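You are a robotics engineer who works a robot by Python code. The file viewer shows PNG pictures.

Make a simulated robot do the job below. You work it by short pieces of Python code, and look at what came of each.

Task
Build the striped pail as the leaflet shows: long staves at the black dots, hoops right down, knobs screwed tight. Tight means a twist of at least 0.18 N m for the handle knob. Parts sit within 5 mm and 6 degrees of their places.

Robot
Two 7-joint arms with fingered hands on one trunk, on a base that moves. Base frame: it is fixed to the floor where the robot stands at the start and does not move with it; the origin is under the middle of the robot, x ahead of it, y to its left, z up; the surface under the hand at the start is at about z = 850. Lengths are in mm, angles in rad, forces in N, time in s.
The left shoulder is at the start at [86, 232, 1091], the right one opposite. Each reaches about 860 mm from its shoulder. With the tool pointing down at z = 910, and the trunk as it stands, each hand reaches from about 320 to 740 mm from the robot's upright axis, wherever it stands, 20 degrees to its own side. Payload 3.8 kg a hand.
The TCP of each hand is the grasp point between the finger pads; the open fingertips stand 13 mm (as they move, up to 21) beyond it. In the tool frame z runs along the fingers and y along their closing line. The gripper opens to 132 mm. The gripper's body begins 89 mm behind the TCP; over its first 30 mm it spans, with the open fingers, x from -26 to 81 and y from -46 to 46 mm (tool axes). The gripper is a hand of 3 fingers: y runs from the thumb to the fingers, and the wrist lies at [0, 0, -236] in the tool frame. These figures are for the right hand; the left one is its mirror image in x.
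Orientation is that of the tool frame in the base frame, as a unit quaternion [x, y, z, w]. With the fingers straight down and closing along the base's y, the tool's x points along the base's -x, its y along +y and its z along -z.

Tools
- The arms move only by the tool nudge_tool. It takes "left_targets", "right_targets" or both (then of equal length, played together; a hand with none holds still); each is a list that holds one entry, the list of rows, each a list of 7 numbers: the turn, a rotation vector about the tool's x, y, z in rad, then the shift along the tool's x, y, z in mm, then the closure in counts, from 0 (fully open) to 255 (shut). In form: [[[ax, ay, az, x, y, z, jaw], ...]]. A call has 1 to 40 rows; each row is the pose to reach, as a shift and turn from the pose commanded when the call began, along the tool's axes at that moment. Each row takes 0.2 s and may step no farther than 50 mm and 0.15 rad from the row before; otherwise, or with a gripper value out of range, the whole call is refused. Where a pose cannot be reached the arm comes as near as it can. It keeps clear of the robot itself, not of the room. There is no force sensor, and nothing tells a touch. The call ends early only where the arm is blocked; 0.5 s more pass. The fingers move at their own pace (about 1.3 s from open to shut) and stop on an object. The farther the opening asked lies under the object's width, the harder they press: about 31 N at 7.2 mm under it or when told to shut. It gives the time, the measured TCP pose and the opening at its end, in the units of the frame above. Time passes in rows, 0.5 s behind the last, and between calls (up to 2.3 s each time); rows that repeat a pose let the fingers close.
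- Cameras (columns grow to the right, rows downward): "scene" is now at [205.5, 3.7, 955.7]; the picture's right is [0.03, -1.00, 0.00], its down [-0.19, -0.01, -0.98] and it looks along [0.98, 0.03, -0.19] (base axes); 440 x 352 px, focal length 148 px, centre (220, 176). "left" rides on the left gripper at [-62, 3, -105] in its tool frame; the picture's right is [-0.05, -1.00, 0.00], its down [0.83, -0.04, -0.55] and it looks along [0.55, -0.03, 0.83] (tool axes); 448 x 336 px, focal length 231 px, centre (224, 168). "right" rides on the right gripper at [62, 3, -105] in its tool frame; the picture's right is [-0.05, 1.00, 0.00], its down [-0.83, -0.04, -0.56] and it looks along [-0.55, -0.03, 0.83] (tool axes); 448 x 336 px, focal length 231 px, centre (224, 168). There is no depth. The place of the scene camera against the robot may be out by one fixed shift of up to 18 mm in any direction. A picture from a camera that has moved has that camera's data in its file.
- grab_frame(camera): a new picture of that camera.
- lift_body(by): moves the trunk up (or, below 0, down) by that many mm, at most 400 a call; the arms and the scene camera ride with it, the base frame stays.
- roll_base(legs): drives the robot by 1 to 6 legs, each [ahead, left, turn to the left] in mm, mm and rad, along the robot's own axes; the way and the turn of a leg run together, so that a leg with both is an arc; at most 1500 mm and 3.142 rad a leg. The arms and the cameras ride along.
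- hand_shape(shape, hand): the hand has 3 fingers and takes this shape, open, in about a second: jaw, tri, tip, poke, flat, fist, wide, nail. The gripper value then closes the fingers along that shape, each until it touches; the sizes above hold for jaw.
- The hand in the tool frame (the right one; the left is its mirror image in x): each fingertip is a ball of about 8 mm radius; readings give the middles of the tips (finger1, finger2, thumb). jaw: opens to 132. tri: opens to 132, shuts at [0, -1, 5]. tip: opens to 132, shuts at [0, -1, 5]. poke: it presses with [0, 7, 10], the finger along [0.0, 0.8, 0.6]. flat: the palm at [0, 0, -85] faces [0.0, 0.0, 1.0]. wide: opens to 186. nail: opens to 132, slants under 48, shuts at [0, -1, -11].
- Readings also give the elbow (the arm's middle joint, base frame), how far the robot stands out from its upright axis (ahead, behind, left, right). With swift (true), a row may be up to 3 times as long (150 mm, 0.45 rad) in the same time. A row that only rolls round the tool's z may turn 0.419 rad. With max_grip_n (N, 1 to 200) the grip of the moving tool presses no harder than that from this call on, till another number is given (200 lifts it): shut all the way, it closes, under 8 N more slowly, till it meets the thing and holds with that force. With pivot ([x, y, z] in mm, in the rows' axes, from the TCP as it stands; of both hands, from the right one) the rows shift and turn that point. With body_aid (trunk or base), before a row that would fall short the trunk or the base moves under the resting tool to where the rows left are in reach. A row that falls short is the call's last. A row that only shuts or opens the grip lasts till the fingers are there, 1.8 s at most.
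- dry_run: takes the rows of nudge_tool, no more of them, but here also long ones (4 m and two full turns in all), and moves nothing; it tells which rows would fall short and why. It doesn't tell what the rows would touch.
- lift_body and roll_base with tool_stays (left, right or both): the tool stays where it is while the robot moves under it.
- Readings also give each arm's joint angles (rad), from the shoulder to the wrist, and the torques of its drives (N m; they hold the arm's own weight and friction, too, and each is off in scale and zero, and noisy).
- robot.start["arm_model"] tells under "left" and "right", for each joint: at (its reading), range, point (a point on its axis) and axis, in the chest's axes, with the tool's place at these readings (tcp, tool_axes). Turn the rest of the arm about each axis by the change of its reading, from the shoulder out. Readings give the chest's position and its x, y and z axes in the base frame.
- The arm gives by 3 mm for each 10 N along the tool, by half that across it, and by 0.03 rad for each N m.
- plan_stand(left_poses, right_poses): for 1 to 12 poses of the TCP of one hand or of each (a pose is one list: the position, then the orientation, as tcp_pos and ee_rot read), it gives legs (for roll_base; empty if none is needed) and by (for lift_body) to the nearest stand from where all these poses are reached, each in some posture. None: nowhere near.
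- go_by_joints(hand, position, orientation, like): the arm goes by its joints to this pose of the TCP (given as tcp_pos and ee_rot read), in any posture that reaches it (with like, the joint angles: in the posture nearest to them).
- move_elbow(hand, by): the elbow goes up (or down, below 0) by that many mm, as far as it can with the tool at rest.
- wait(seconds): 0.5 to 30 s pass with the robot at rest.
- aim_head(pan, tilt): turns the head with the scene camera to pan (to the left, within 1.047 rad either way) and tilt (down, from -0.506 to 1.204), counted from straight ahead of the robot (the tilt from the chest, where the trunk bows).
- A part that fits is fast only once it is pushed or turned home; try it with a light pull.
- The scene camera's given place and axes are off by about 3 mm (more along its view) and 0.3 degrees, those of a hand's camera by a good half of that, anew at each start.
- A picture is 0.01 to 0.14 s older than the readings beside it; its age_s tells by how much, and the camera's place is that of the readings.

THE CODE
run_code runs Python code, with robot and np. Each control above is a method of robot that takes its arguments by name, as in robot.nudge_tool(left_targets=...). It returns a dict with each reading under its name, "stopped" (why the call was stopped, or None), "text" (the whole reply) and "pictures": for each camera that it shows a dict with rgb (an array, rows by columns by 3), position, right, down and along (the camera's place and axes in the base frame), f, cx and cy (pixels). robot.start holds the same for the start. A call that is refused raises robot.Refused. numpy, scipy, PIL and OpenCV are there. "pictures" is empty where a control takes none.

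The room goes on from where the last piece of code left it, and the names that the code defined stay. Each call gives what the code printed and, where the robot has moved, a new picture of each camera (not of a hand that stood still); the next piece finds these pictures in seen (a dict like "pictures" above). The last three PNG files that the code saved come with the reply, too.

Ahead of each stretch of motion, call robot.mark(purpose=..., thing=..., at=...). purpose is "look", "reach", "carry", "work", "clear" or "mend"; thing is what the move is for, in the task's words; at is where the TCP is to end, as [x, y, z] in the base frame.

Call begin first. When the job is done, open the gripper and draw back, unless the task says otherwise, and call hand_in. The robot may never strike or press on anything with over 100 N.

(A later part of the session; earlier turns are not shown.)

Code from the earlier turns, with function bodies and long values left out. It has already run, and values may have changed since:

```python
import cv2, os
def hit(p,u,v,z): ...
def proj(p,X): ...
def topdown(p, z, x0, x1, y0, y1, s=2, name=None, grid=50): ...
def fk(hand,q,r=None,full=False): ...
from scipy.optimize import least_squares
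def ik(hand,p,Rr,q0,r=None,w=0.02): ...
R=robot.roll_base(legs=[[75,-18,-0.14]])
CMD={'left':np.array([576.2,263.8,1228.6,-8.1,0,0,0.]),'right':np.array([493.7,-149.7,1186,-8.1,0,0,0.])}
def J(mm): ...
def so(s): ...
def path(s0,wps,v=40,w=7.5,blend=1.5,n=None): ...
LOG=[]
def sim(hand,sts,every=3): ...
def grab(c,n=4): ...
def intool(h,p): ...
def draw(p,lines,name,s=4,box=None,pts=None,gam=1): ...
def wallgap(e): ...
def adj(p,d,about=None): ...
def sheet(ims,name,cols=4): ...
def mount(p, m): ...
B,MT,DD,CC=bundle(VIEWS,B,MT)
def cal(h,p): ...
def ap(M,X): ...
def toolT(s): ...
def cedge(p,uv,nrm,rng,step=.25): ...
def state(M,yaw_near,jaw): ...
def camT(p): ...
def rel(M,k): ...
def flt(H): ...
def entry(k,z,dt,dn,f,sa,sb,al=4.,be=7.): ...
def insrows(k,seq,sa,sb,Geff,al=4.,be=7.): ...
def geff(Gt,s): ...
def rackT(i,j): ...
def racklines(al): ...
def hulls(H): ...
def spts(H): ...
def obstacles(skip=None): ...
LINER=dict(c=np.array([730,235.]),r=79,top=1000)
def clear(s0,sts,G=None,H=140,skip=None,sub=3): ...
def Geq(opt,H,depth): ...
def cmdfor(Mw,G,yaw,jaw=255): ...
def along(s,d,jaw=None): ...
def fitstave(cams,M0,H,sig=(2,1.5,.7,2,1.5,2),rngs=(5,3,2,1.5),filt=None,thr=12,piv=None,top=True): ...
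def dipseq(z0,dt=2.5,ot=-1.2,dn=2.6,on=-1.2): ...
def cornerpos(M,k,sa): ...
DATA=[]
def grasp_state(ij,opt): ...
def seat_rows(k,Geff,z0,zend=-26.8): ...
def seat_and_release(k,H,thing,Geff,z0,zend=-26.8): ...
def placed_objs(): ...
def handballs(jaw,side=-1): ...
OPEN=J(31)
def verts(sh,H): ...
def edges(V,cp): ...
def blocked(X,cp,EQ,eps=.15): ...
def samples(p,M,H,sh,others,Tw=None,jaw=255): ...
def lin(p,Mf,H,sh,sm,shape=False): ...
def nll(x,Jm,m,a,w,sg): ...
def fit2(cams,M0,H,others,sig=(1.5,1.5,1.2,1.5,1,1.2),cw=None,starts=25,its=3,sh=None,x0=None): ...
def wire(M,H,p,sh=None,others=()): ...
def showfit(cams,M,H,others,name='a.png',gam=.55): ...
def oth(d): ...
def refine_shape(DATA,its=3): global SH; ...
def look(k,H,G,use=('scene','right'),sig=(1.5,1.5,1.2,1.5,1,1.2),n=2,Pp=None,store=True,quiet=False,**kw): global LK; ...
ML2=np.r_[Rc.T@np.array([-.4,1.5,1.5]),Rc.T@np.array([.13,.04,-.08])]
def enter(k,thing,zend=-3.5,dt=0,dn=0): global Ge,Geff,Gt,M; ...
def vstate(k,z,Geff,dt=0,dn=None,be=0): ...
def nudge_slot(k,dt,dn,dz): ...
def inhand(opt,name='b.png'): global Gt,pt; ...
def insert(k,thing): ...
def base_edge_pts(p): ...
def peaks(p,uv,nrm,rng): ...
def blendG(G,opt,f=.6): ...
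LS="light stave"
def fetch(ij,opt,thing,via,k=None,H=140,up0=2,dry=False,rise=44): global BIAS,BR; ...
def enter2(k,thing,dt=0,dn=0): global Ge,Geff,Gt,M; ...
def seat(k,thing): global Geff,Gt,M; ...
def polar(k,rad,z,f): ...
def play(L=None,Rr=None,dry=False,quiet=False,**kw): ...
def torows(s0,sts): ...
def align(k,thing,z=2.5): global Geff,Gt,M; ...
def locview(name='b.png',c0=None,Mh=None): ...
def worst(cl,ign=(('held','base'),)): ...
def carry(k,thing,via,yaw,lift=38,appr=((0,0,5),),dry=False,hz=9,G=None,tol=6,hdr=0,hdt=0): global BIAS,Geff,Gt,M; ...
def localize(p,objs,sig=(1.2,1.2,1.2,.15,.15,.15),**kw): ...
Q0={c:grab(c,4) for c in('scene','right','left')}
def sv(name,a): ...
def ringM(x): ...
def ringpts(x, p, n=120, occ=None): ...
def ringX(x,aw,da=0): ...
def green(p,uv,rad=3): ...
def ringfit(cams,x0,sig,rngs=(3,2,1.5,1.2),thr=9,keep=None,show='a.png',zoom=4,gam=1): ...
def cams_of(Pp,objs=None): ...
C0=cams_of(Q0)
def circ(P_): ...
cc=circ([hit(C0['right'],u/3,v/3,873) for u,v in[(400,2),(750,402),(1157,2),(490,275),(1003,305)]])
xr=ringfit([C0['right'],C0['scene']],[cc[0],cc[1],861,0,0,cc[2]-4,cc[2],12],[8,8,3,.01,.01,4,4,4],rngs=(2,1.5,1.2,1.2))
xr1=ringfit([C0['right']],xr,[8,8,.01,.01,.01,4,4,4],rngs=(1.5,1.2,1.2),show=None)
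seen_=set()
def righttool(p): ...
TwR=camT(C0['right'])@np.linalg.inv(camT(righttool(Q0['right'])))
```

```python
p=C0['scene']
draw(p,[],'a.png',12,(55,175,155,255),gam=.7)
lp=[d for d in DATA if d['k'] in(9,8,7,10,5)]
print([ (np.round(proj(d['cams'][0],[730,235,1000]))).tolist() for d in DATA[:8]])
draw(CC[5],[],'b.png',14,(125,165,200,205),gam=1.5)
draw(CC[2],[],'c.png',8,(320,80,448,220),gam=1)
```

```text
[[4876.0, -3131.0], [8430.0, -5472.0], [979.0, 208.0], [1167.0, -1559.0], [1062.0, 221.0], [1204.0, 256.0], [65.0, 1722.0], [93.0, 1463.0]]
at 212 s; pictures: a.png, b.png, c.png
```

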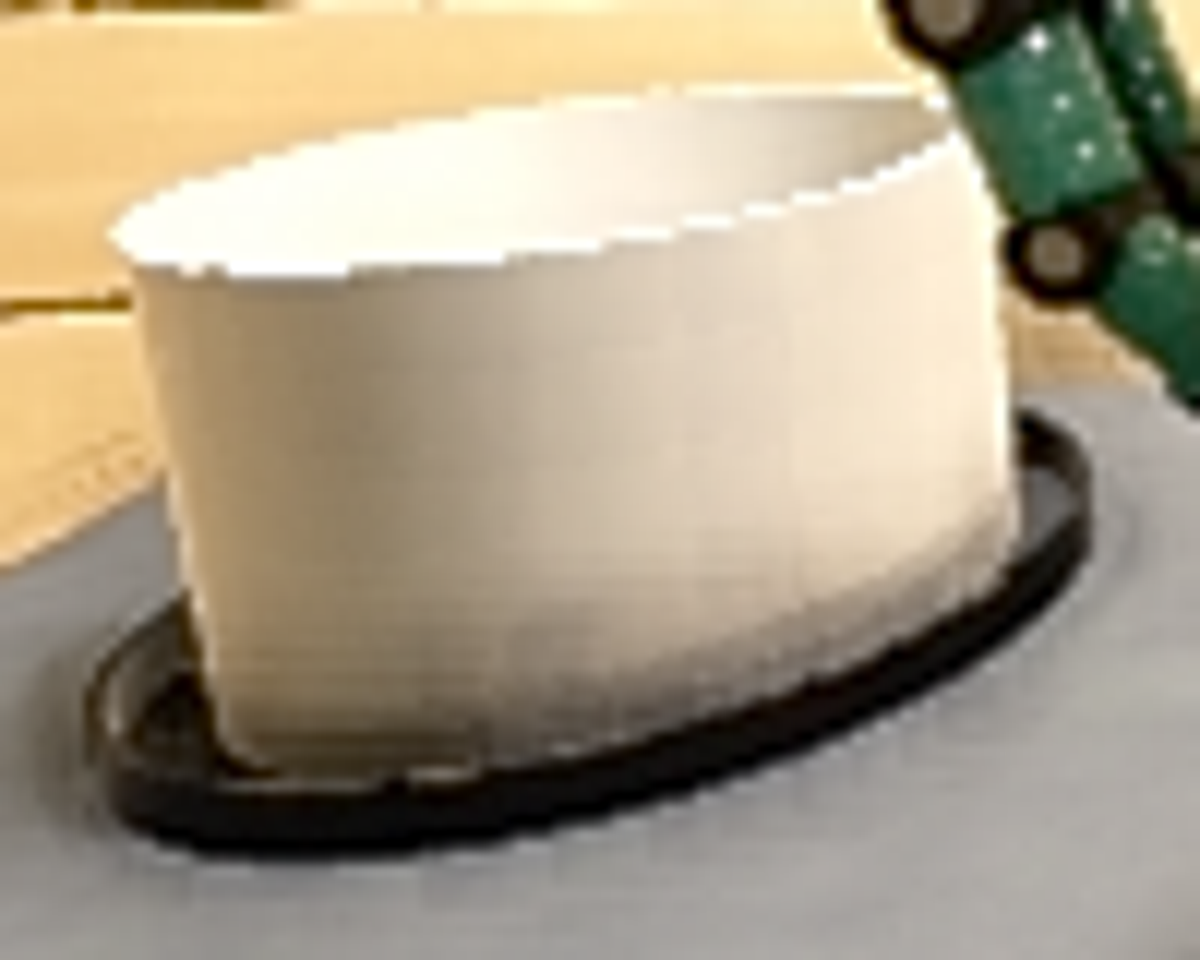

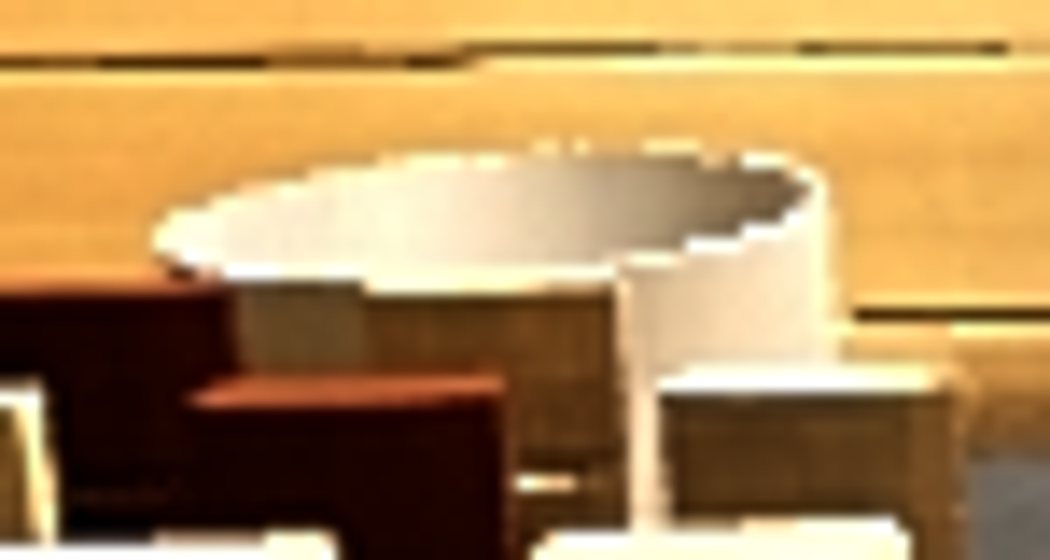

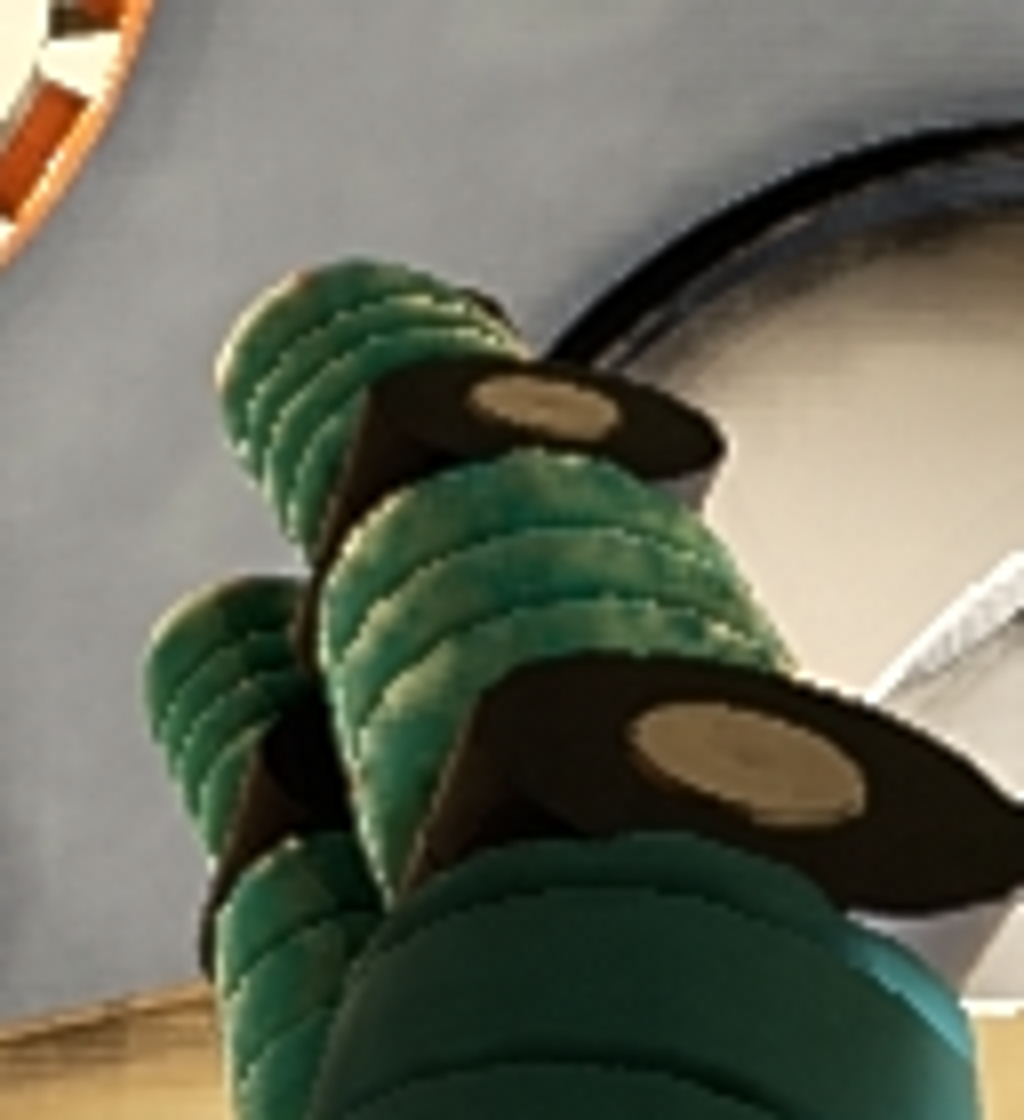

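```python
def circfit(obs,x0,sig):
    # obs: list of (cam, pts, fn(x)->curve points)
    x0=np.array(x0,float);sig=np.array(sig,float)
    def f(d):
        x=x0+d*sig;r=[]
        for p,pts,fn in obs:
            uv=proj(p,fn(x));a,b=uv[:-1],uv[1:]
            for q in np.array(pts,float):
                t=np.clip(((q-a)*(b-a)).sum(1)/((b-a)**2).sum(1),0,1);D=q-(a+t[:,None]*(b-a));i=np.argmin((D**2).sum(1));e=(b-a)[i]
                r.append((e[0]*D[i,1]-e[1]*D[i,0])/np.linalg.norm(e)/.3)
        return np.r_[r,d]
    s=least_squares(f,np.zeros(len(x0)),loss='soft_l1');print((s.fun[:-len(x0)]*.3).round(1));return x0+s.x*sig
aa=np.linspace(0,2*np.pi,361)
def cir(cx,cy,z,r): return np.stack([cx+r*np.cos(aa),cy+r*np.sin(aa),np.full_like(aa,z)],1)
def px(pts,s,o): return np.array(pts)/s+o
p=C0['scene']
obs=[(p,px([(108,240),(200,185),(400,125),(620,93),(850,88),(250,280),(450,266),(700,226),(880,178)],12,(55,175)),lambda x:cir(x[0],x[1],x[2],x[3])),
 (CC[5],px([(150,242),(300,180),(500,150),(700,147),(828,190),(700,255)],14,(125,165)),lambda x:cir(x[0],x[1],x[2],x[3])),
 (CC[2],px([(865,700),(940,615),(1020,548)],8,(320,80)),lambda x:cir(x[0],x[1],x[2],x[3])),
 (CC[2],px([(690,365),(800,270),(900,225),(1010,205)],8,(320,80)),lambda x:cir(x[0],x[1],861.6,x[4])),
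 (p,px([(130,820),(280,860),(500,838),(800,742),(1000,640),(1090,545)],12,(55,175)),lambda x:cir(x[5],x[6],861.6,x[7])),
 (p,px([(88,710),(1088,480)],12,(55,175)),lambda x:cir(x[5],x[6],875.6,x[7])),
 (CC[2],px([(548,355),(700,225),(850,155),(1010,118)],8,(320,80)),lambda x:cir(x[5],x[6],861.6,x[7]))]
xl=circfit(obs,[730,235,1000,79,77,730,235,95.4],[15,15,20,6,6,15,15,1]);print(xl)
sheet([draw(q,[cir(xl[0],xl[1],xl[2],xl[3]),cir(xl[0],xl[1],861.6,xl[4]),cir(xl[5],xl[6],861.6,xl[7]),cir(xl[5],xl[6],875.6,xl[7])],None,s,b) for q,s,b in((p,6.5,(55,175,155,255)),(CC[2],4,(320,80,448,220)),(CC[4],4,(60,0,220,60)),(C0['right'],6,(100,290,200,336)))],'a.png',2)
```

```text
[-0.2 -0.4  0.4  0.4 -0.1  0.4  0.1 -0.2 -0.3 -0.2 -0.1  0.3  0.4  0.2  0.3 -0.3  0.1  0.4 -4.1 -1.2  0.2  1.8 -0.4  0.  -0.1 -0.8 -0.4  0.  -0.1  0.  -0.1
  0.2  0.1  1.1]
[728.7  231.84 972.03  78.59  75.65 725.2  229.11  94.31]
at 212 s; pictures: a.png
```

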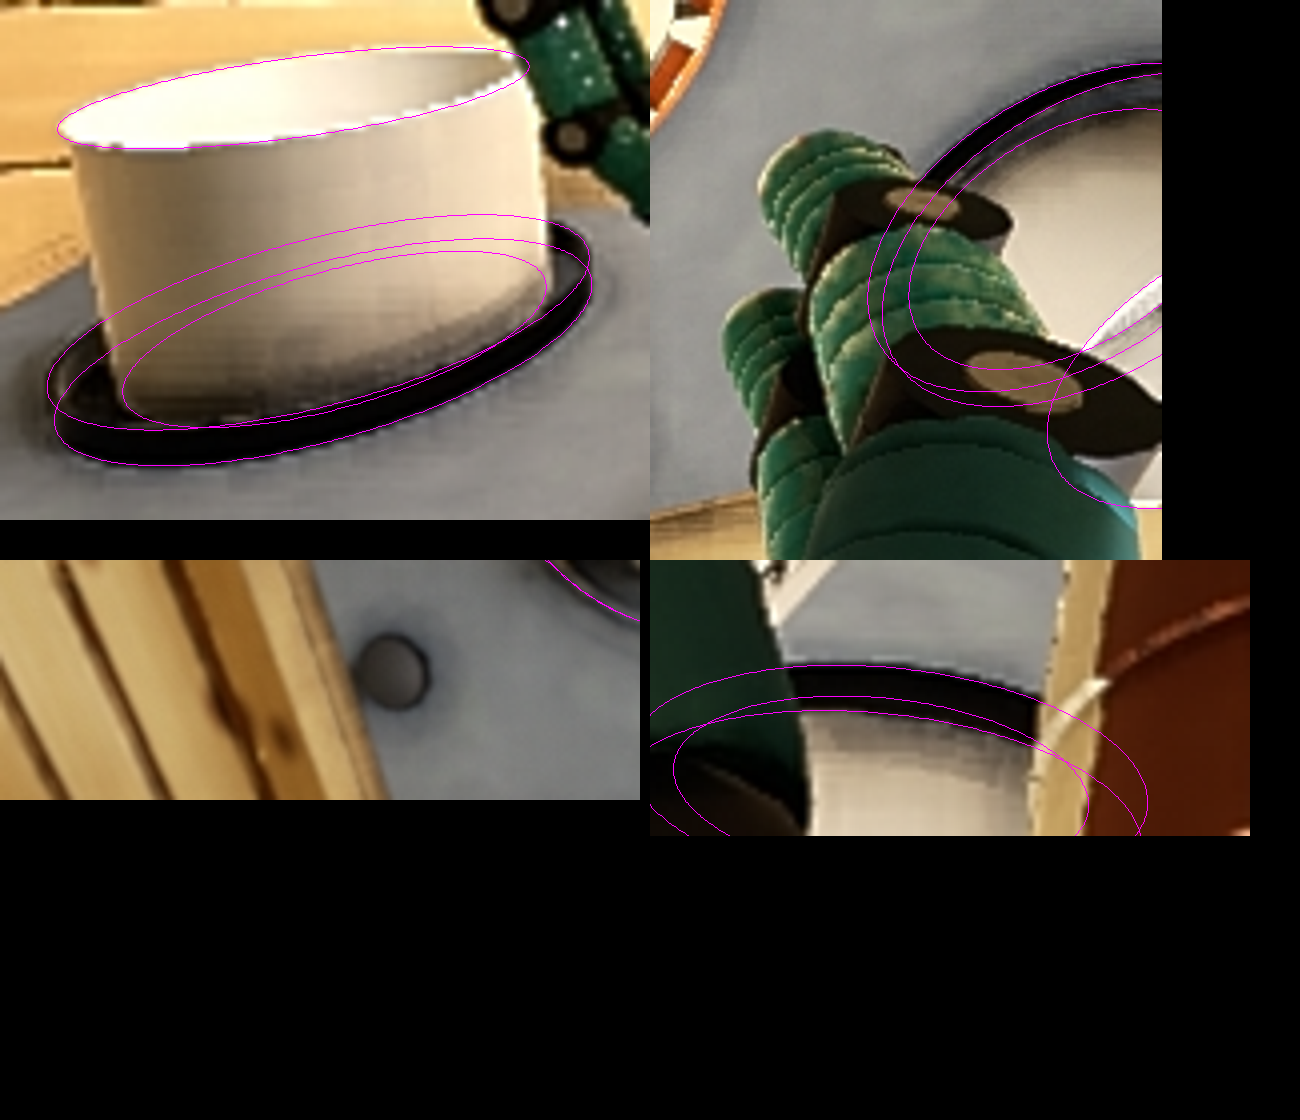

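```python
LINER=dict(c=np.array([728.,231.]),r=78.6,top=972)
s=CMD['left'].copy();o_=along(s,3,OPEN)
g=np.array([727,231,953,0,0,0,J(100)])
mv=path(o_,[along(o_,44),[600,95,1045,-3,0,2,J(60)],[722,224,1020,0,0,0,J(100)],along(g,35),g],v=36,w=8,blend=1.5)
BIAS=np.array([-.5,0,.5])
print(len(mv),clear(o_,mv));sim('left',mv);play(np.vstack([o_,mv]),dry=True)
# holder tops
draw(C0['scene'],[],'a.png',8,(0,250,160,352),gam=.6)
```

```text
13 {('hand', 'slot9'): (7.2, 0.0), ('hand', 'slot11'): (7.9, 1.0), ('hand', 'slot10'): (8.8, 0.0), ('hand', 'liner'): (-28.6, 13.0)}
0 [ 544.42   18.8  1008.29   -5.69   -0.97    5.64  195.11] [ 1.94  0.83 -1.65  1.64 -1.26  1.43 -0.4 ] 0.0 0.0 [ 433.11  265.53 1304.11]
3 [ 582.3    70.74 1043.84   -3.86   -0.31    3.16  156.93] [ 1.94  0.97 -1.62  1.57 -1.23  1.48 -0.55] 0.0 0.0 [ 419.11  305.95 1312.33]
6 [ 648.61  146.4  1035.04   -1.8     0.      1.2   108.3 ] [ 1.86  1.03 -1.63  1.33 -1.24  1.48 -0.83] 0.0 0.0 [ 416.74  329.36 1292.93]
9 [ 715.41  217.26 1017.37   -0.18    0.      0.12   66.4 ] [ 1.77  0.94 -1.63  0.89 -1.23  1.51 -1.16] 0.0 0.0 [ 431.82  311.51 1262.52]
12 [727.   231.   953.     0.     0.     0.    61.82] [ 1.66  0.89 -1.64  0.79 -1.24  1.42 -1.22] 0.0 0.0 [ 439.52  305.1  1226.  ]
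14 rows every row is in reach
left fingertips at the last pose, as now bent (base frame): [[738.0, 241.0, 949.0], [714.0, 242.0, 949.0], [726.0, 221.0, 952.0]]
at 212 s; pictures: scene, a.png
```

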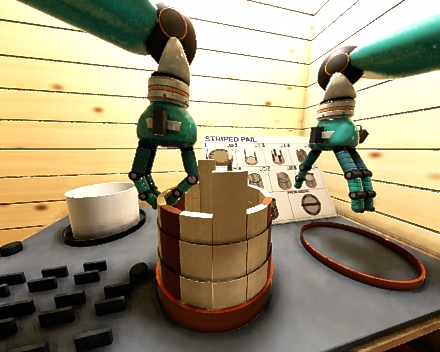

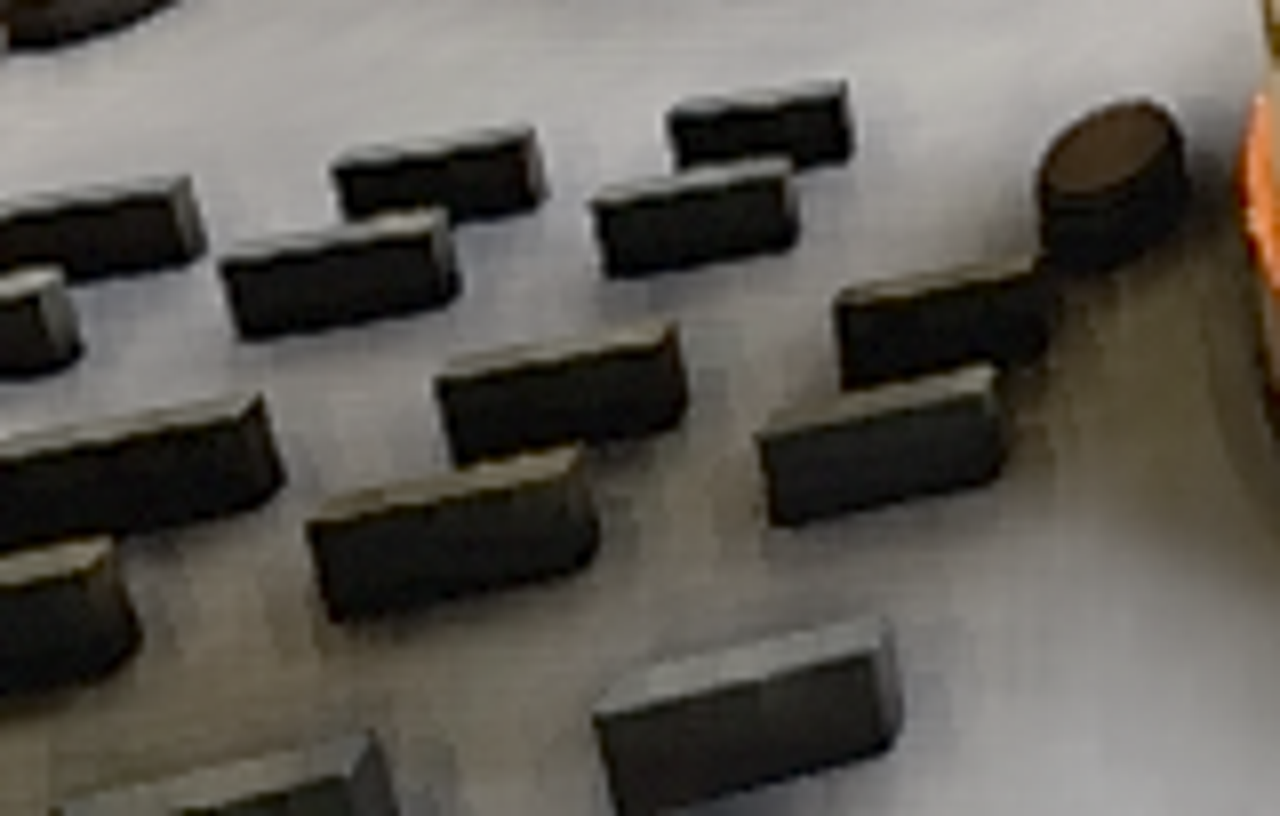

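```python
def height(p,ub,vb,ut,vt,z0=861.6):
    X=hit(p,ub,vb,z0);zs=np.linspace(z0,z0+40,401);uv=proj(p,np.c_[np.tile(X[:2],(401,1)),zs]);return X.round(1),zs[np.argmin(np.linalg.norm(uv-[ut,vt],axis=1))]
for b,t_ in(((330,622),(305,524)),((772,528),(755,437)),((238,340),(218,264)),((605,280),(592,207))): print(height(C0['scene'],*px(b,8,(0,250)),*px(t_,8,(0,250))))
robot.mark(purpose="clear",thing=LS,at=[float(v) for v in o_[:3]])
play([along(s,1.5,222),o_],quiet=True)
robot.mark(purpose="reach",thing="liner",at=[float(v) for v in g[:3]])
play(mv,quiet=True);print(R['left_tcp_pos'],R['left_opening'],R['left_fingertips'],R['left_joint torques'])
Q1={c:grab(c,3) for c in('scene','left')}
sv('a.png',cv2.resize(Q1['left']['rgb'],None,fx=3,fy=3,interpolation=cv2.INTER_CUBIC))
```

```text
(array([466.7, 160.5, 861.6]), np.float64(880.6))
(array([473.4, 100.8, 861.6]), np.float64(880.2))
(array([520.4, 227.9, 861.6]), np.float64(879.0))
(array([526.7, 167.5, 861.6]), np.float64(879.0))
[724.0, 230.4, 953.8] 98.6 [[-11.8, 57.3, 4.7], [11.9, 58.5, 5.2], [-1.0, -58.5, 3.7]] [24.41, 5.23, 4.62, -4.56, -0.22, 0.01, 0.05]
at 216 s; pictures: scene, left, a.png
```

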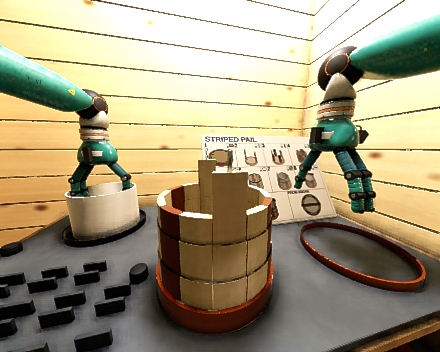

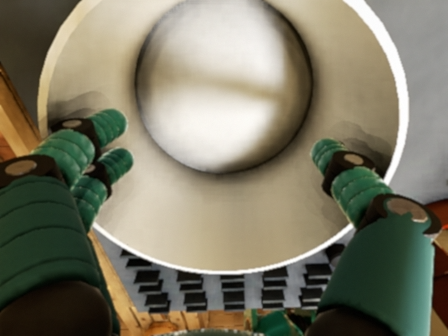

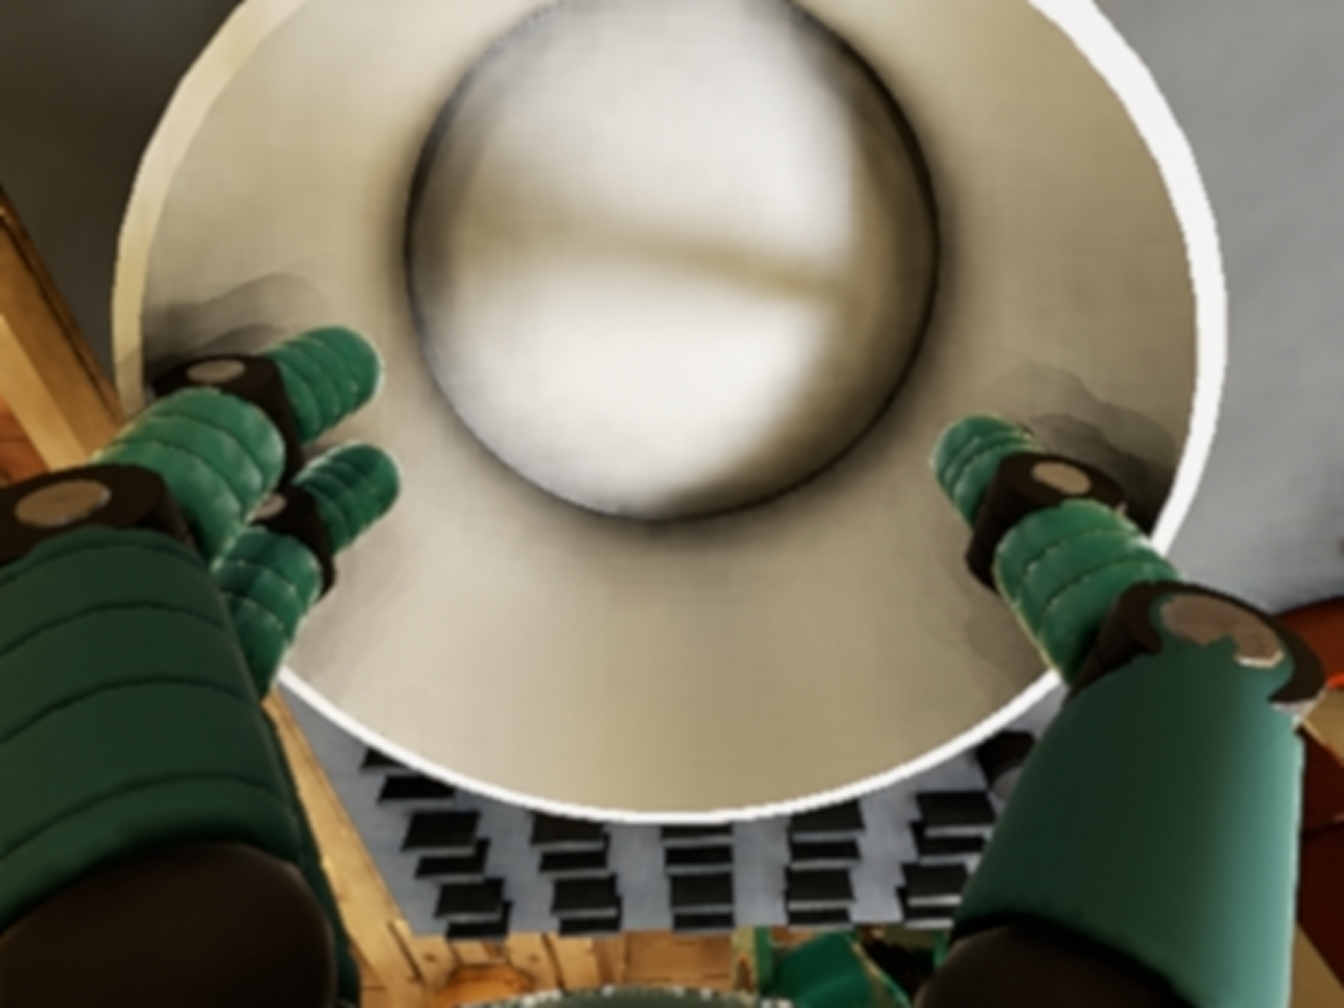

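```python
def leftcam(p): return mount(cal('left',p),ML2)
def scenecam(p): return adj(cal('scene',p),np.array([-.1,-.3,0,0,-.01,-.03]))
def rightcam(p): return adj(cal('right',p),np.array([.5,-.3,-.5,-.01,-.03,-.02]))
def toolof(h,cam,p): return camT(cam)@np.linalg.inv(camT(mount(intool(h,p),MT[h])))
def cupX(x,aw,da=0):
    a=aw[:,0]+da;w=aw[:,1].astype(int);r=np.array([x[6],x[5],x[8]])[w];z=np.array([0,0,-x[7]])[w]
    return ap(ringM(x),np.stack([r*np.cos(a),r*np.sin(a),z],1))
def cupfit(cams,x0,sig,rngs=(6,4,2,1.5,1.2),thr=9,show='a.png',which=((0,1,2),(0,)),keep=None):
    x0=np.array(x0,float);x=x0.copy();sig=np.array(sig,float);a=np.linspace(0,2*np.pi,120,endpoint=False)
    for rng in rngs:
        S_=[]
        for ci,p in enumerate(cams):
            aw=np.array([(b,w) for w in which[ci] for b in a]);X=cupX(x,aw);m=(X-p['position'])@p['along']>10
            if keep is not None: m&=keep(ci,p,X,aw)
            aw=aw[m];uv=proj(p,cupX(x,aw));tn=proj(p,cupX(x,aw,.01))-uv;tn/=np.linalg.norm(tn,axis=1)[:,None];nr=np.stack([-tn[:,1],tn[:,0]],1)
            e,g_=cedge(p,uv,nr,rng);ok=(g_>thr)&~green(p,uv,5);S_.append((p,aw[ok],e[ok],nr[ok]))
        def f(d):
            xx=x0+d*sig
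            return np.concatenate([((proj(p,cupX(xx,aw))-e)*nr).sum(1)/.4 for p,aw,e,nr in S_ if len(aw)]+[d])
        s_=least_squares(f,(x-x0)/sig,loss='soft_l1');x=x0+s_.x*sig
    print('cup',x.round(2),[len(q[1]) for q in S_],np.median(np.abs(s_.fun[:-9]*.4)).round(2))
    if show: sheet([draw(p,[],None,2,pts=proj(p,cupX(x,np.array([(b,w) for w in which[ci] for b in a])))) for ci,p in enumerate(cams)],show,1)
    return x
cl_=leftcam(Q1['left']);Tw=toolof('left',cl_,Q1['left']);print(state(Tw,0,0))
obs=[(cl_,px([(243,0),(115,290),(500,797),(680,823),(900,787),(1227,320),(1075,0)],3,0),lambda x:cir(x[0],x[1],x[2],x[3])),
     (cl_,px([(142,300),(680,812),(1197,320),(1030,0)],3,0),lambda x:cir(x[0],x[1],x[2],x[4])),
     (cl_,px([(407,250),(660,522),(940,250),(560,0),(795,0)],3,0),lambda x:cir(x[0],x[1],x[5],x[6]))]
x=circfit(obs,[728,231,972,78.6,75,864,74],[8,8,3,2,3,1,4]);print(x)
xc=cupfit([cl_,scenecam(Q1['scene'])],[x[0],x[1],x[2],0,0,x[4],x[3],x[2]-x[5],x[6]],[5,5,5,.5,.5,3,3,2,3],rngs=(2,1.5,1.2))
print('in tool',ap(np.linalg.inv(Tw),xc[:3]))
```

```text
[728.24 230.54 954.6   -0.16   0.56  -0.07   0.  ]
[ 0.7 -0.3 -0.7  0.1  2.8  0.3 -4.3  0.5 -0.4 -0.1 -0.  -2.2  0.   0.3 -0.4  1.9]
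[727.63 229.17 972.83  78.09  74.73 863.92  74.97]
cup [727.79 229.55 973.25  -0.41  -0.02  74.47  77.8  109.63  74.94] [255, 56] 0.23
in tool [  0.27  -1.01 -18.64]
at 216 s; pictures: a.png
```

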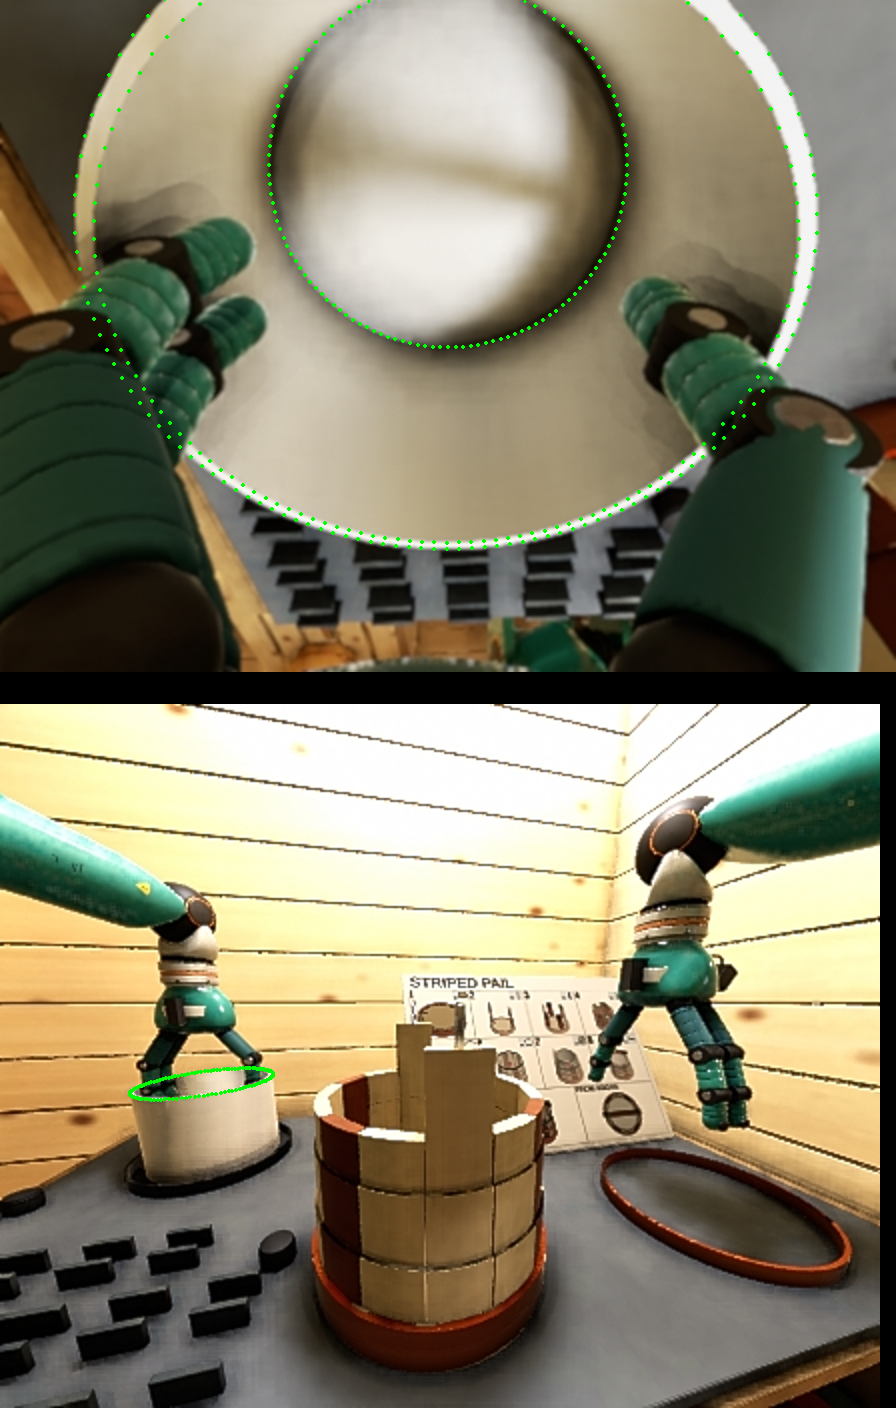

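```python
s=CMD['left'].copy();s[1]-=.6
robot.mark(purpose="reach",thing="liner",at=[float(v) for v in s[:3]])
play([along(s,0,J(108)),along(s,0,J(116))],quiet=True);print(R['left_tcp_pos'],R['left_opening'],R['left_fingertips'],R['left_joint torques'])
Q1={c:grab(c,2) for c in('scene','left')}
sv('a.png',cv2.resize(Q1['left']['rgb'],None,fx=3,fy=3,interpolation=cv2.INTER_CUBIC))
```

```text
[723.9, 230.2, 954.1] 115.3 [[-11.3, 64.0, 6.1], [11.8, 63.9, 6.4], [0.6, -63.2, 6.7]] [25.04, 3.24, 4.8, -3.86, 0.37, -0.07, 0.04]
at 217 s; pictures: scene, left, a.png
```

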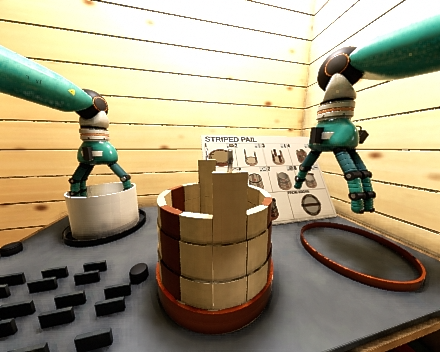

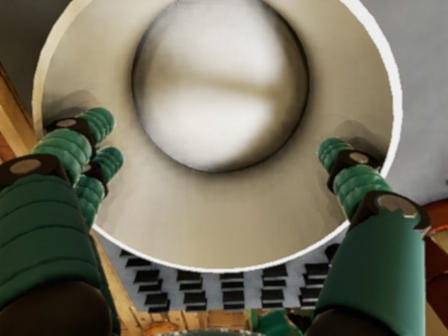

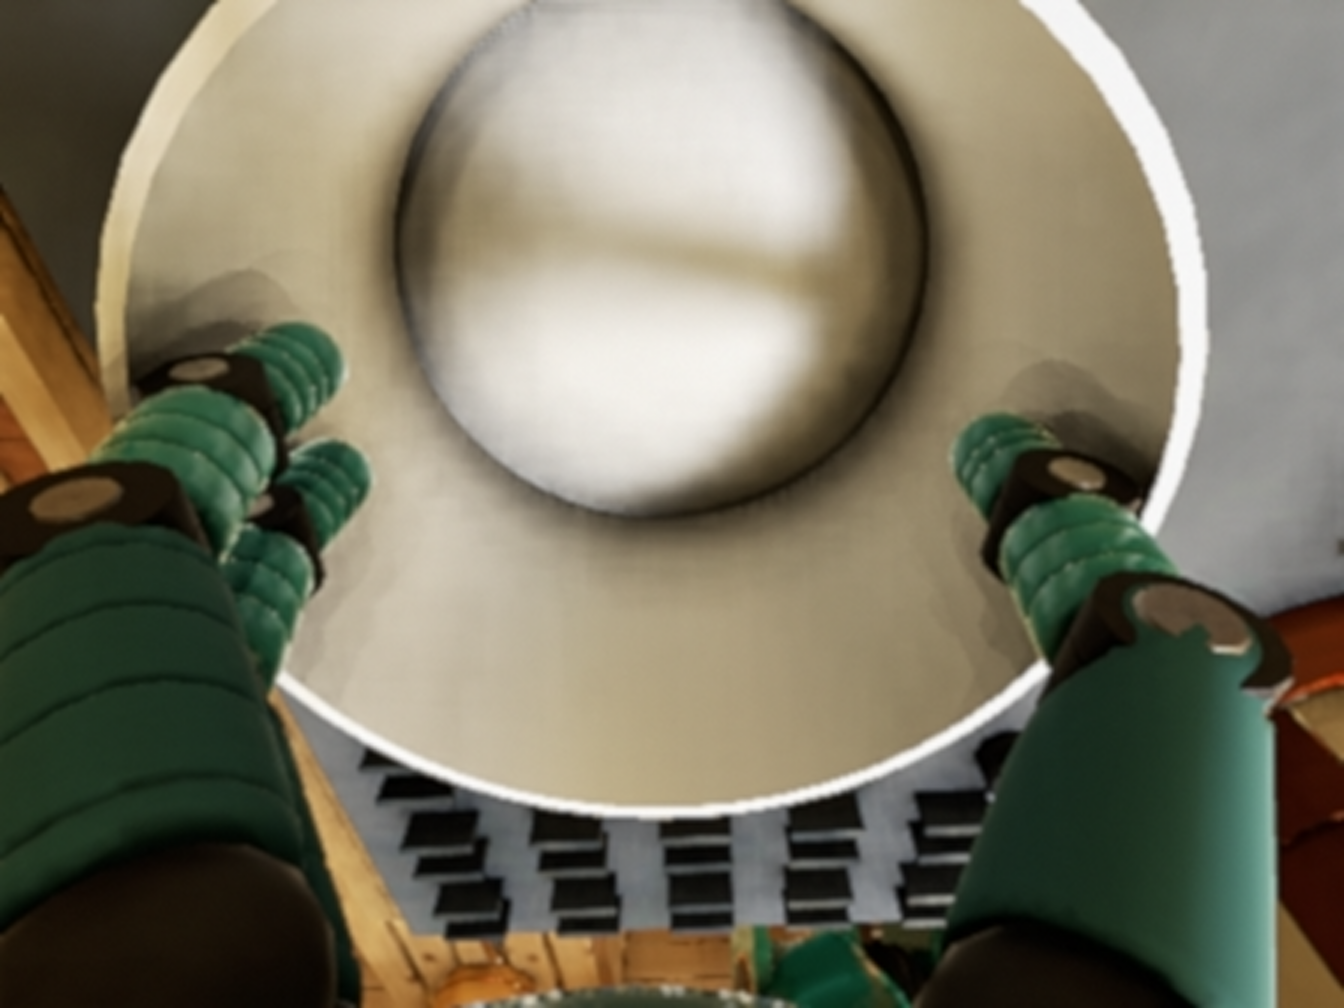

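```python
s=CMD['left'].copy()
robot.mark(purpose="carry",thing="liner",at=[float(v) for v in along(s,34)[:3]])
play([along(s,0,J(124)),along(s,5,J(124)),along(s,14,J(124)),along(s,25,J(124)),along(s,34,J(124))],quiet=True);print(R['left_tcp_pos'],R['left_opening'],R['left_fingertips'],R['left_joint torques'])
def cuplook(x0,extra=('scene',)):
    global Q1,Tw,xc
    Q1={c:grab(c,2) for c in('scene','left')};cl_=leftcam(Q1['left']);Tw=toolof('left',cl_,Q1['left'])
    c=ap(Tw,x0);xc=cupfit([cl_],[*c,0,0,74.47,77.8,109.6,74.9],[4,4,4,2,2,.01,.01,.01,.01],rngs=(6,4,2,1.5,1.2))
    print('tool',state(Tw,0,0),'in tool',ap(np.linalg.inv(Tw),xc[:3]));return ap(np.linalg.inv(Tw),xc[:3])
GL=cuplook([0.3,1.5,-18.6])
```

```text
[726.0, 230.2, 987.1] 123.1 [[-13.0, 68.2, 6.4], [11.7, 66.2, 6.1], [0.7, -59.6, 7.0]] [26.23, 4.5, 5.1, -4.17, -0.01, -0.06, 0.03]
cup [ 728.53  233.02 1006.57    0.41    0.16   74.47   77.8   109.6    74.9 ] [248] 0.2
tool [728.38 231.41 989.    -0.09   0.58  -0.22   0.  ] in tool [ -0.33   1.55 -17.57]
at 223 s; pictures: scene, left, a.png
```

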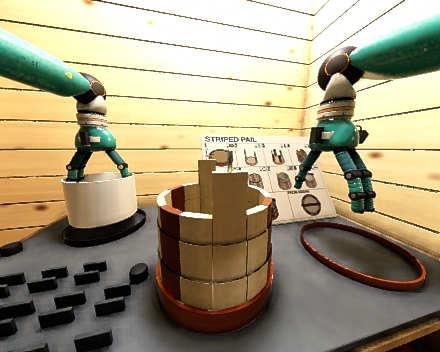

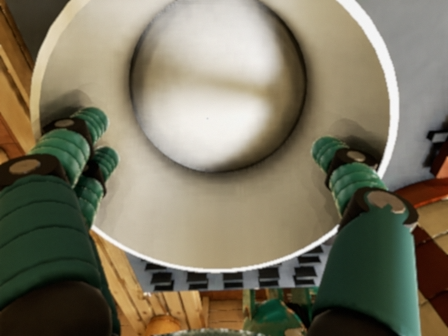

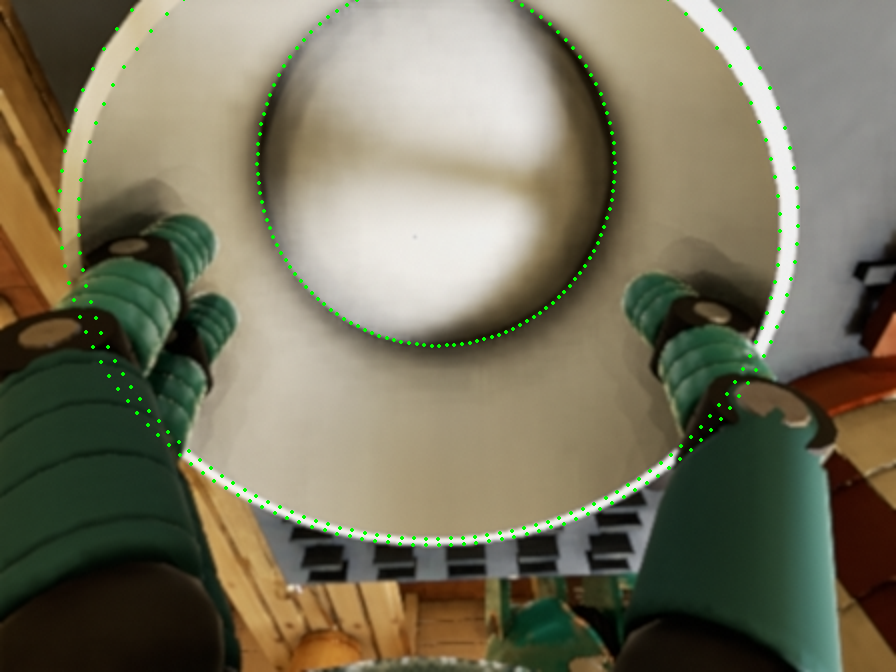

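```python
s=CMD['left'].copy();jw=s[6]
g=np.array([480,220,974,0,0,0,jw])
mv=path(s,[[690,230,994,0,0,0,jw],[495,221,994,0,0,0,jw],along(g,8),g],v=32,w=8,blend=2)
mv=np.vstack([mv[:-1],along(g,2),g]);print(mv[:,:3].round())
robot.mark(purpose="carry",thing="liner",at=[float(v) for v in g[:3]])
play(mv,quiet=True);print(R['left_tcp_pos'],R['left_opening'],R['left_fingertips'],R['left_joint torques'])
GL=cuplook(GL)
```

```text
[[720. 230. 988.]
 [700. 230. 991.]
 [671. 229. 994.]
 [641. 228. 994.]
 [612. 226. 994.]
 [582. 225. 994.]
 [553. 224. 994.]
 [523. 222. 994.]
 [497. 221. 988.]
 [483. 220. 979.]
 [480. 220. 976.]
 [480. 220. 974.]]
[479.0, 218.0, 973.9] 123.5 [[-11.8, 69.3, 6.0], [11.4, 67.6, 5.8], [-0.5, -60.2, 8.3]] [12.22, 1.57, 5.33, -2.86, 0.12, -0.09, -0.02]
cup [481.81 221.47 992.78   0.76  -0.02  74.47  77.8  109.6   74.9 ] [223] 0.21
tool [481.63 218.66 975.21  -0.03   0.77  -0.49   0.  ] in tool [ -0.42   2.66 -17.6 ]
at 226 s; pictures: scene, left, a.png
```

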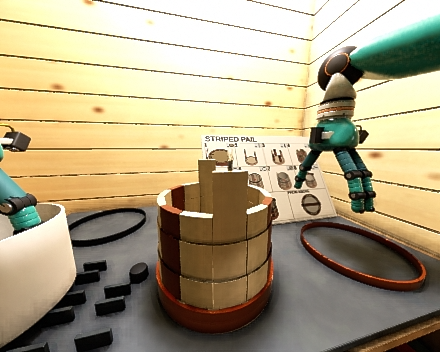

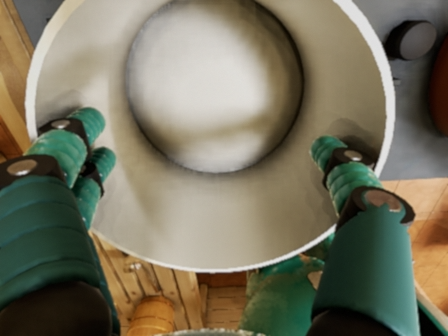

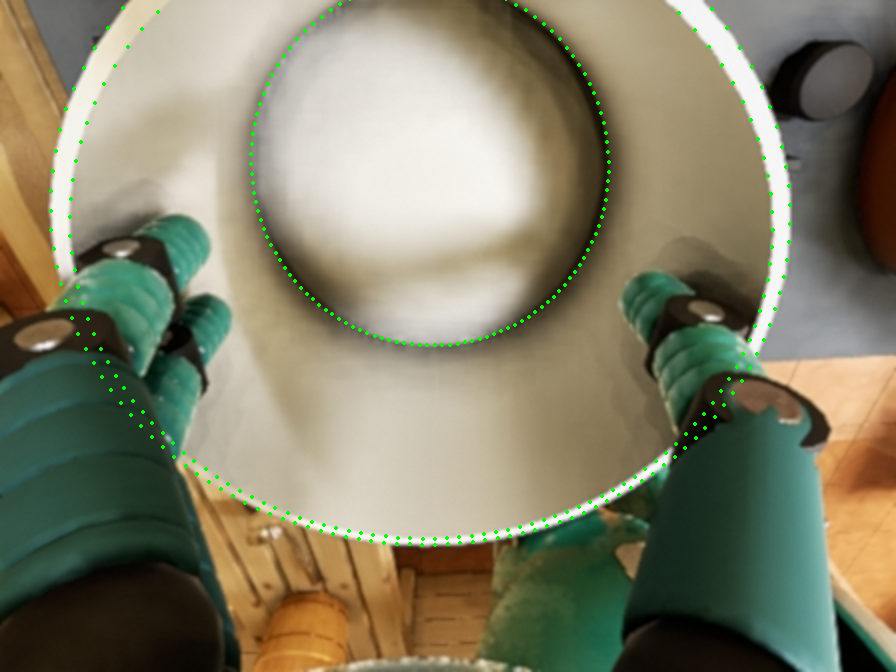

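```python
s=CMD['left'].copy();jw=s[6]
robot.mark(purpose="clear",thing="liner",at=[485.,215.,1030.])
play(np.vstack([[along(s,-1.5,jw),along(s,-1.5,J(108)),along(s,-1,J(92))],path(along(s,-1,J(92)),[along(s,35,J(85)),[485,215,1030,0,0,0,J(70)]],v=30)]),quiet=True)
print(R['left_tcp_pos'],R['left_opening'])
Q2={c:grab(c,4) for c in('scene','left','right')}
xb=ringfit([scenecam(Q2['scene'])],[725.2,229.1,861.6,0,0,91.8,95.2,14],[8,8,.01,.01,.01,.5,.5,.3],rngs=(1.5,1.2,1.2),gam=.6,show='b.png')
cl_=leftcam(Q2['left']);xc=cupfit([cl_],[481.8,221.5,992,0,0,74.47,77.8,109.6,74.9],[4,4,4,2,2,.01,.01,.01,.01])
def hoopgrasp(c,yaw,z,rad=95.3,roll=3,jaw=J(22)):
    a=np.radians(yaw);return np.array([c[0]-rad*np.sin(a),c[1]+rad*np.cos(a),z,yaw,0,roll,jaw])
g=hoopgrasp(xr1,40,875);g[:3]-=[1.5,.5,-.5];s=CMD['right'].copy()
mv=path(s,[along(g,45),g],v=30,w=8.2,blend=1.5);sim('right',mv,2);play(None,mv,dry=True)
q=np.array(R['right_joint angles'])
for st in mv: q,_,_=ik('right',st[:3],so(st),q,R,.01);print(round(wallgap(fk('right',q,R,True)[2][3])),end=' ')
print(wallgap(R['right_elbow']))
```

```text
[483.5, 214.9, 1027.7] 65.2
ring [724.08 228.5  861.6   -0.    -0.    92.19  94.79  14.  ] n [96] mad px 0.1
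cup [481.3  219.93 992.51   0.42  -0.34  74.46  77.8  109.6   74.91] [232] 0.32
0 [ 573.85 -304.39  986.61   94.22    0.      0.15   10.35] [ 1.58  0.96 -1.26  1.42  1.65 -1.58 -2.56] 0.0 0.0 [ 320.   -461.66 1219.44]
2 [ 550.6  -301.01  967.65   78.67    0.      0.96   68.33] [ 1.54  1.   -1.27  1.53  1.65 -1.54 -2.23] 0.0 0.0 [ 310.11 -474.1  1213.08]
4 [ 526.21 -297.45  947.76   62.36    0.      1.82  129.15] [ 1.5   1.04 -1.29  1.64  1.64 -1.5  -1.89] 0.0 0.0 [ 299.17 -486.38 1206.26]
6 [ 501.82 -293.9   927.86   46.05    0.      2.68  189.95] [ 1.46  1.08 -1.3   1.74  1.63 -1.45 -1.56] 0.0 0.0 [ 287.22 -498.32 1199.3 ]
8 [ 492.78 -292.58  885.67   40.      0.      3.    212.5 ] [ 1.39  1.07 -1.33  1.76  1.57 -1.37 -1.44] 0.0 0.0 [ 284.52 -500.57 1179.48]
9 [ 492.78 -292.58  875.5    40.      0.      3.    212.5 ] [ 1.37  1.06 -1.34  1.75  1.55 -1.36 -1.44] 0.0 0.0 [ 285.14 -499.7  1174.36]
10 rows every row is in reach
right fingertips at the last pose, as now bent (base frame): [[437.0, -243.0, 874.0], [455.0, -228.0, 874.0], [542.0, -350.0, 867.0]]
51 46 40 34 29 24 18 15 16 17 54.82349999999997
at 228 s; pictures: scene, left, b.png, a.png
```

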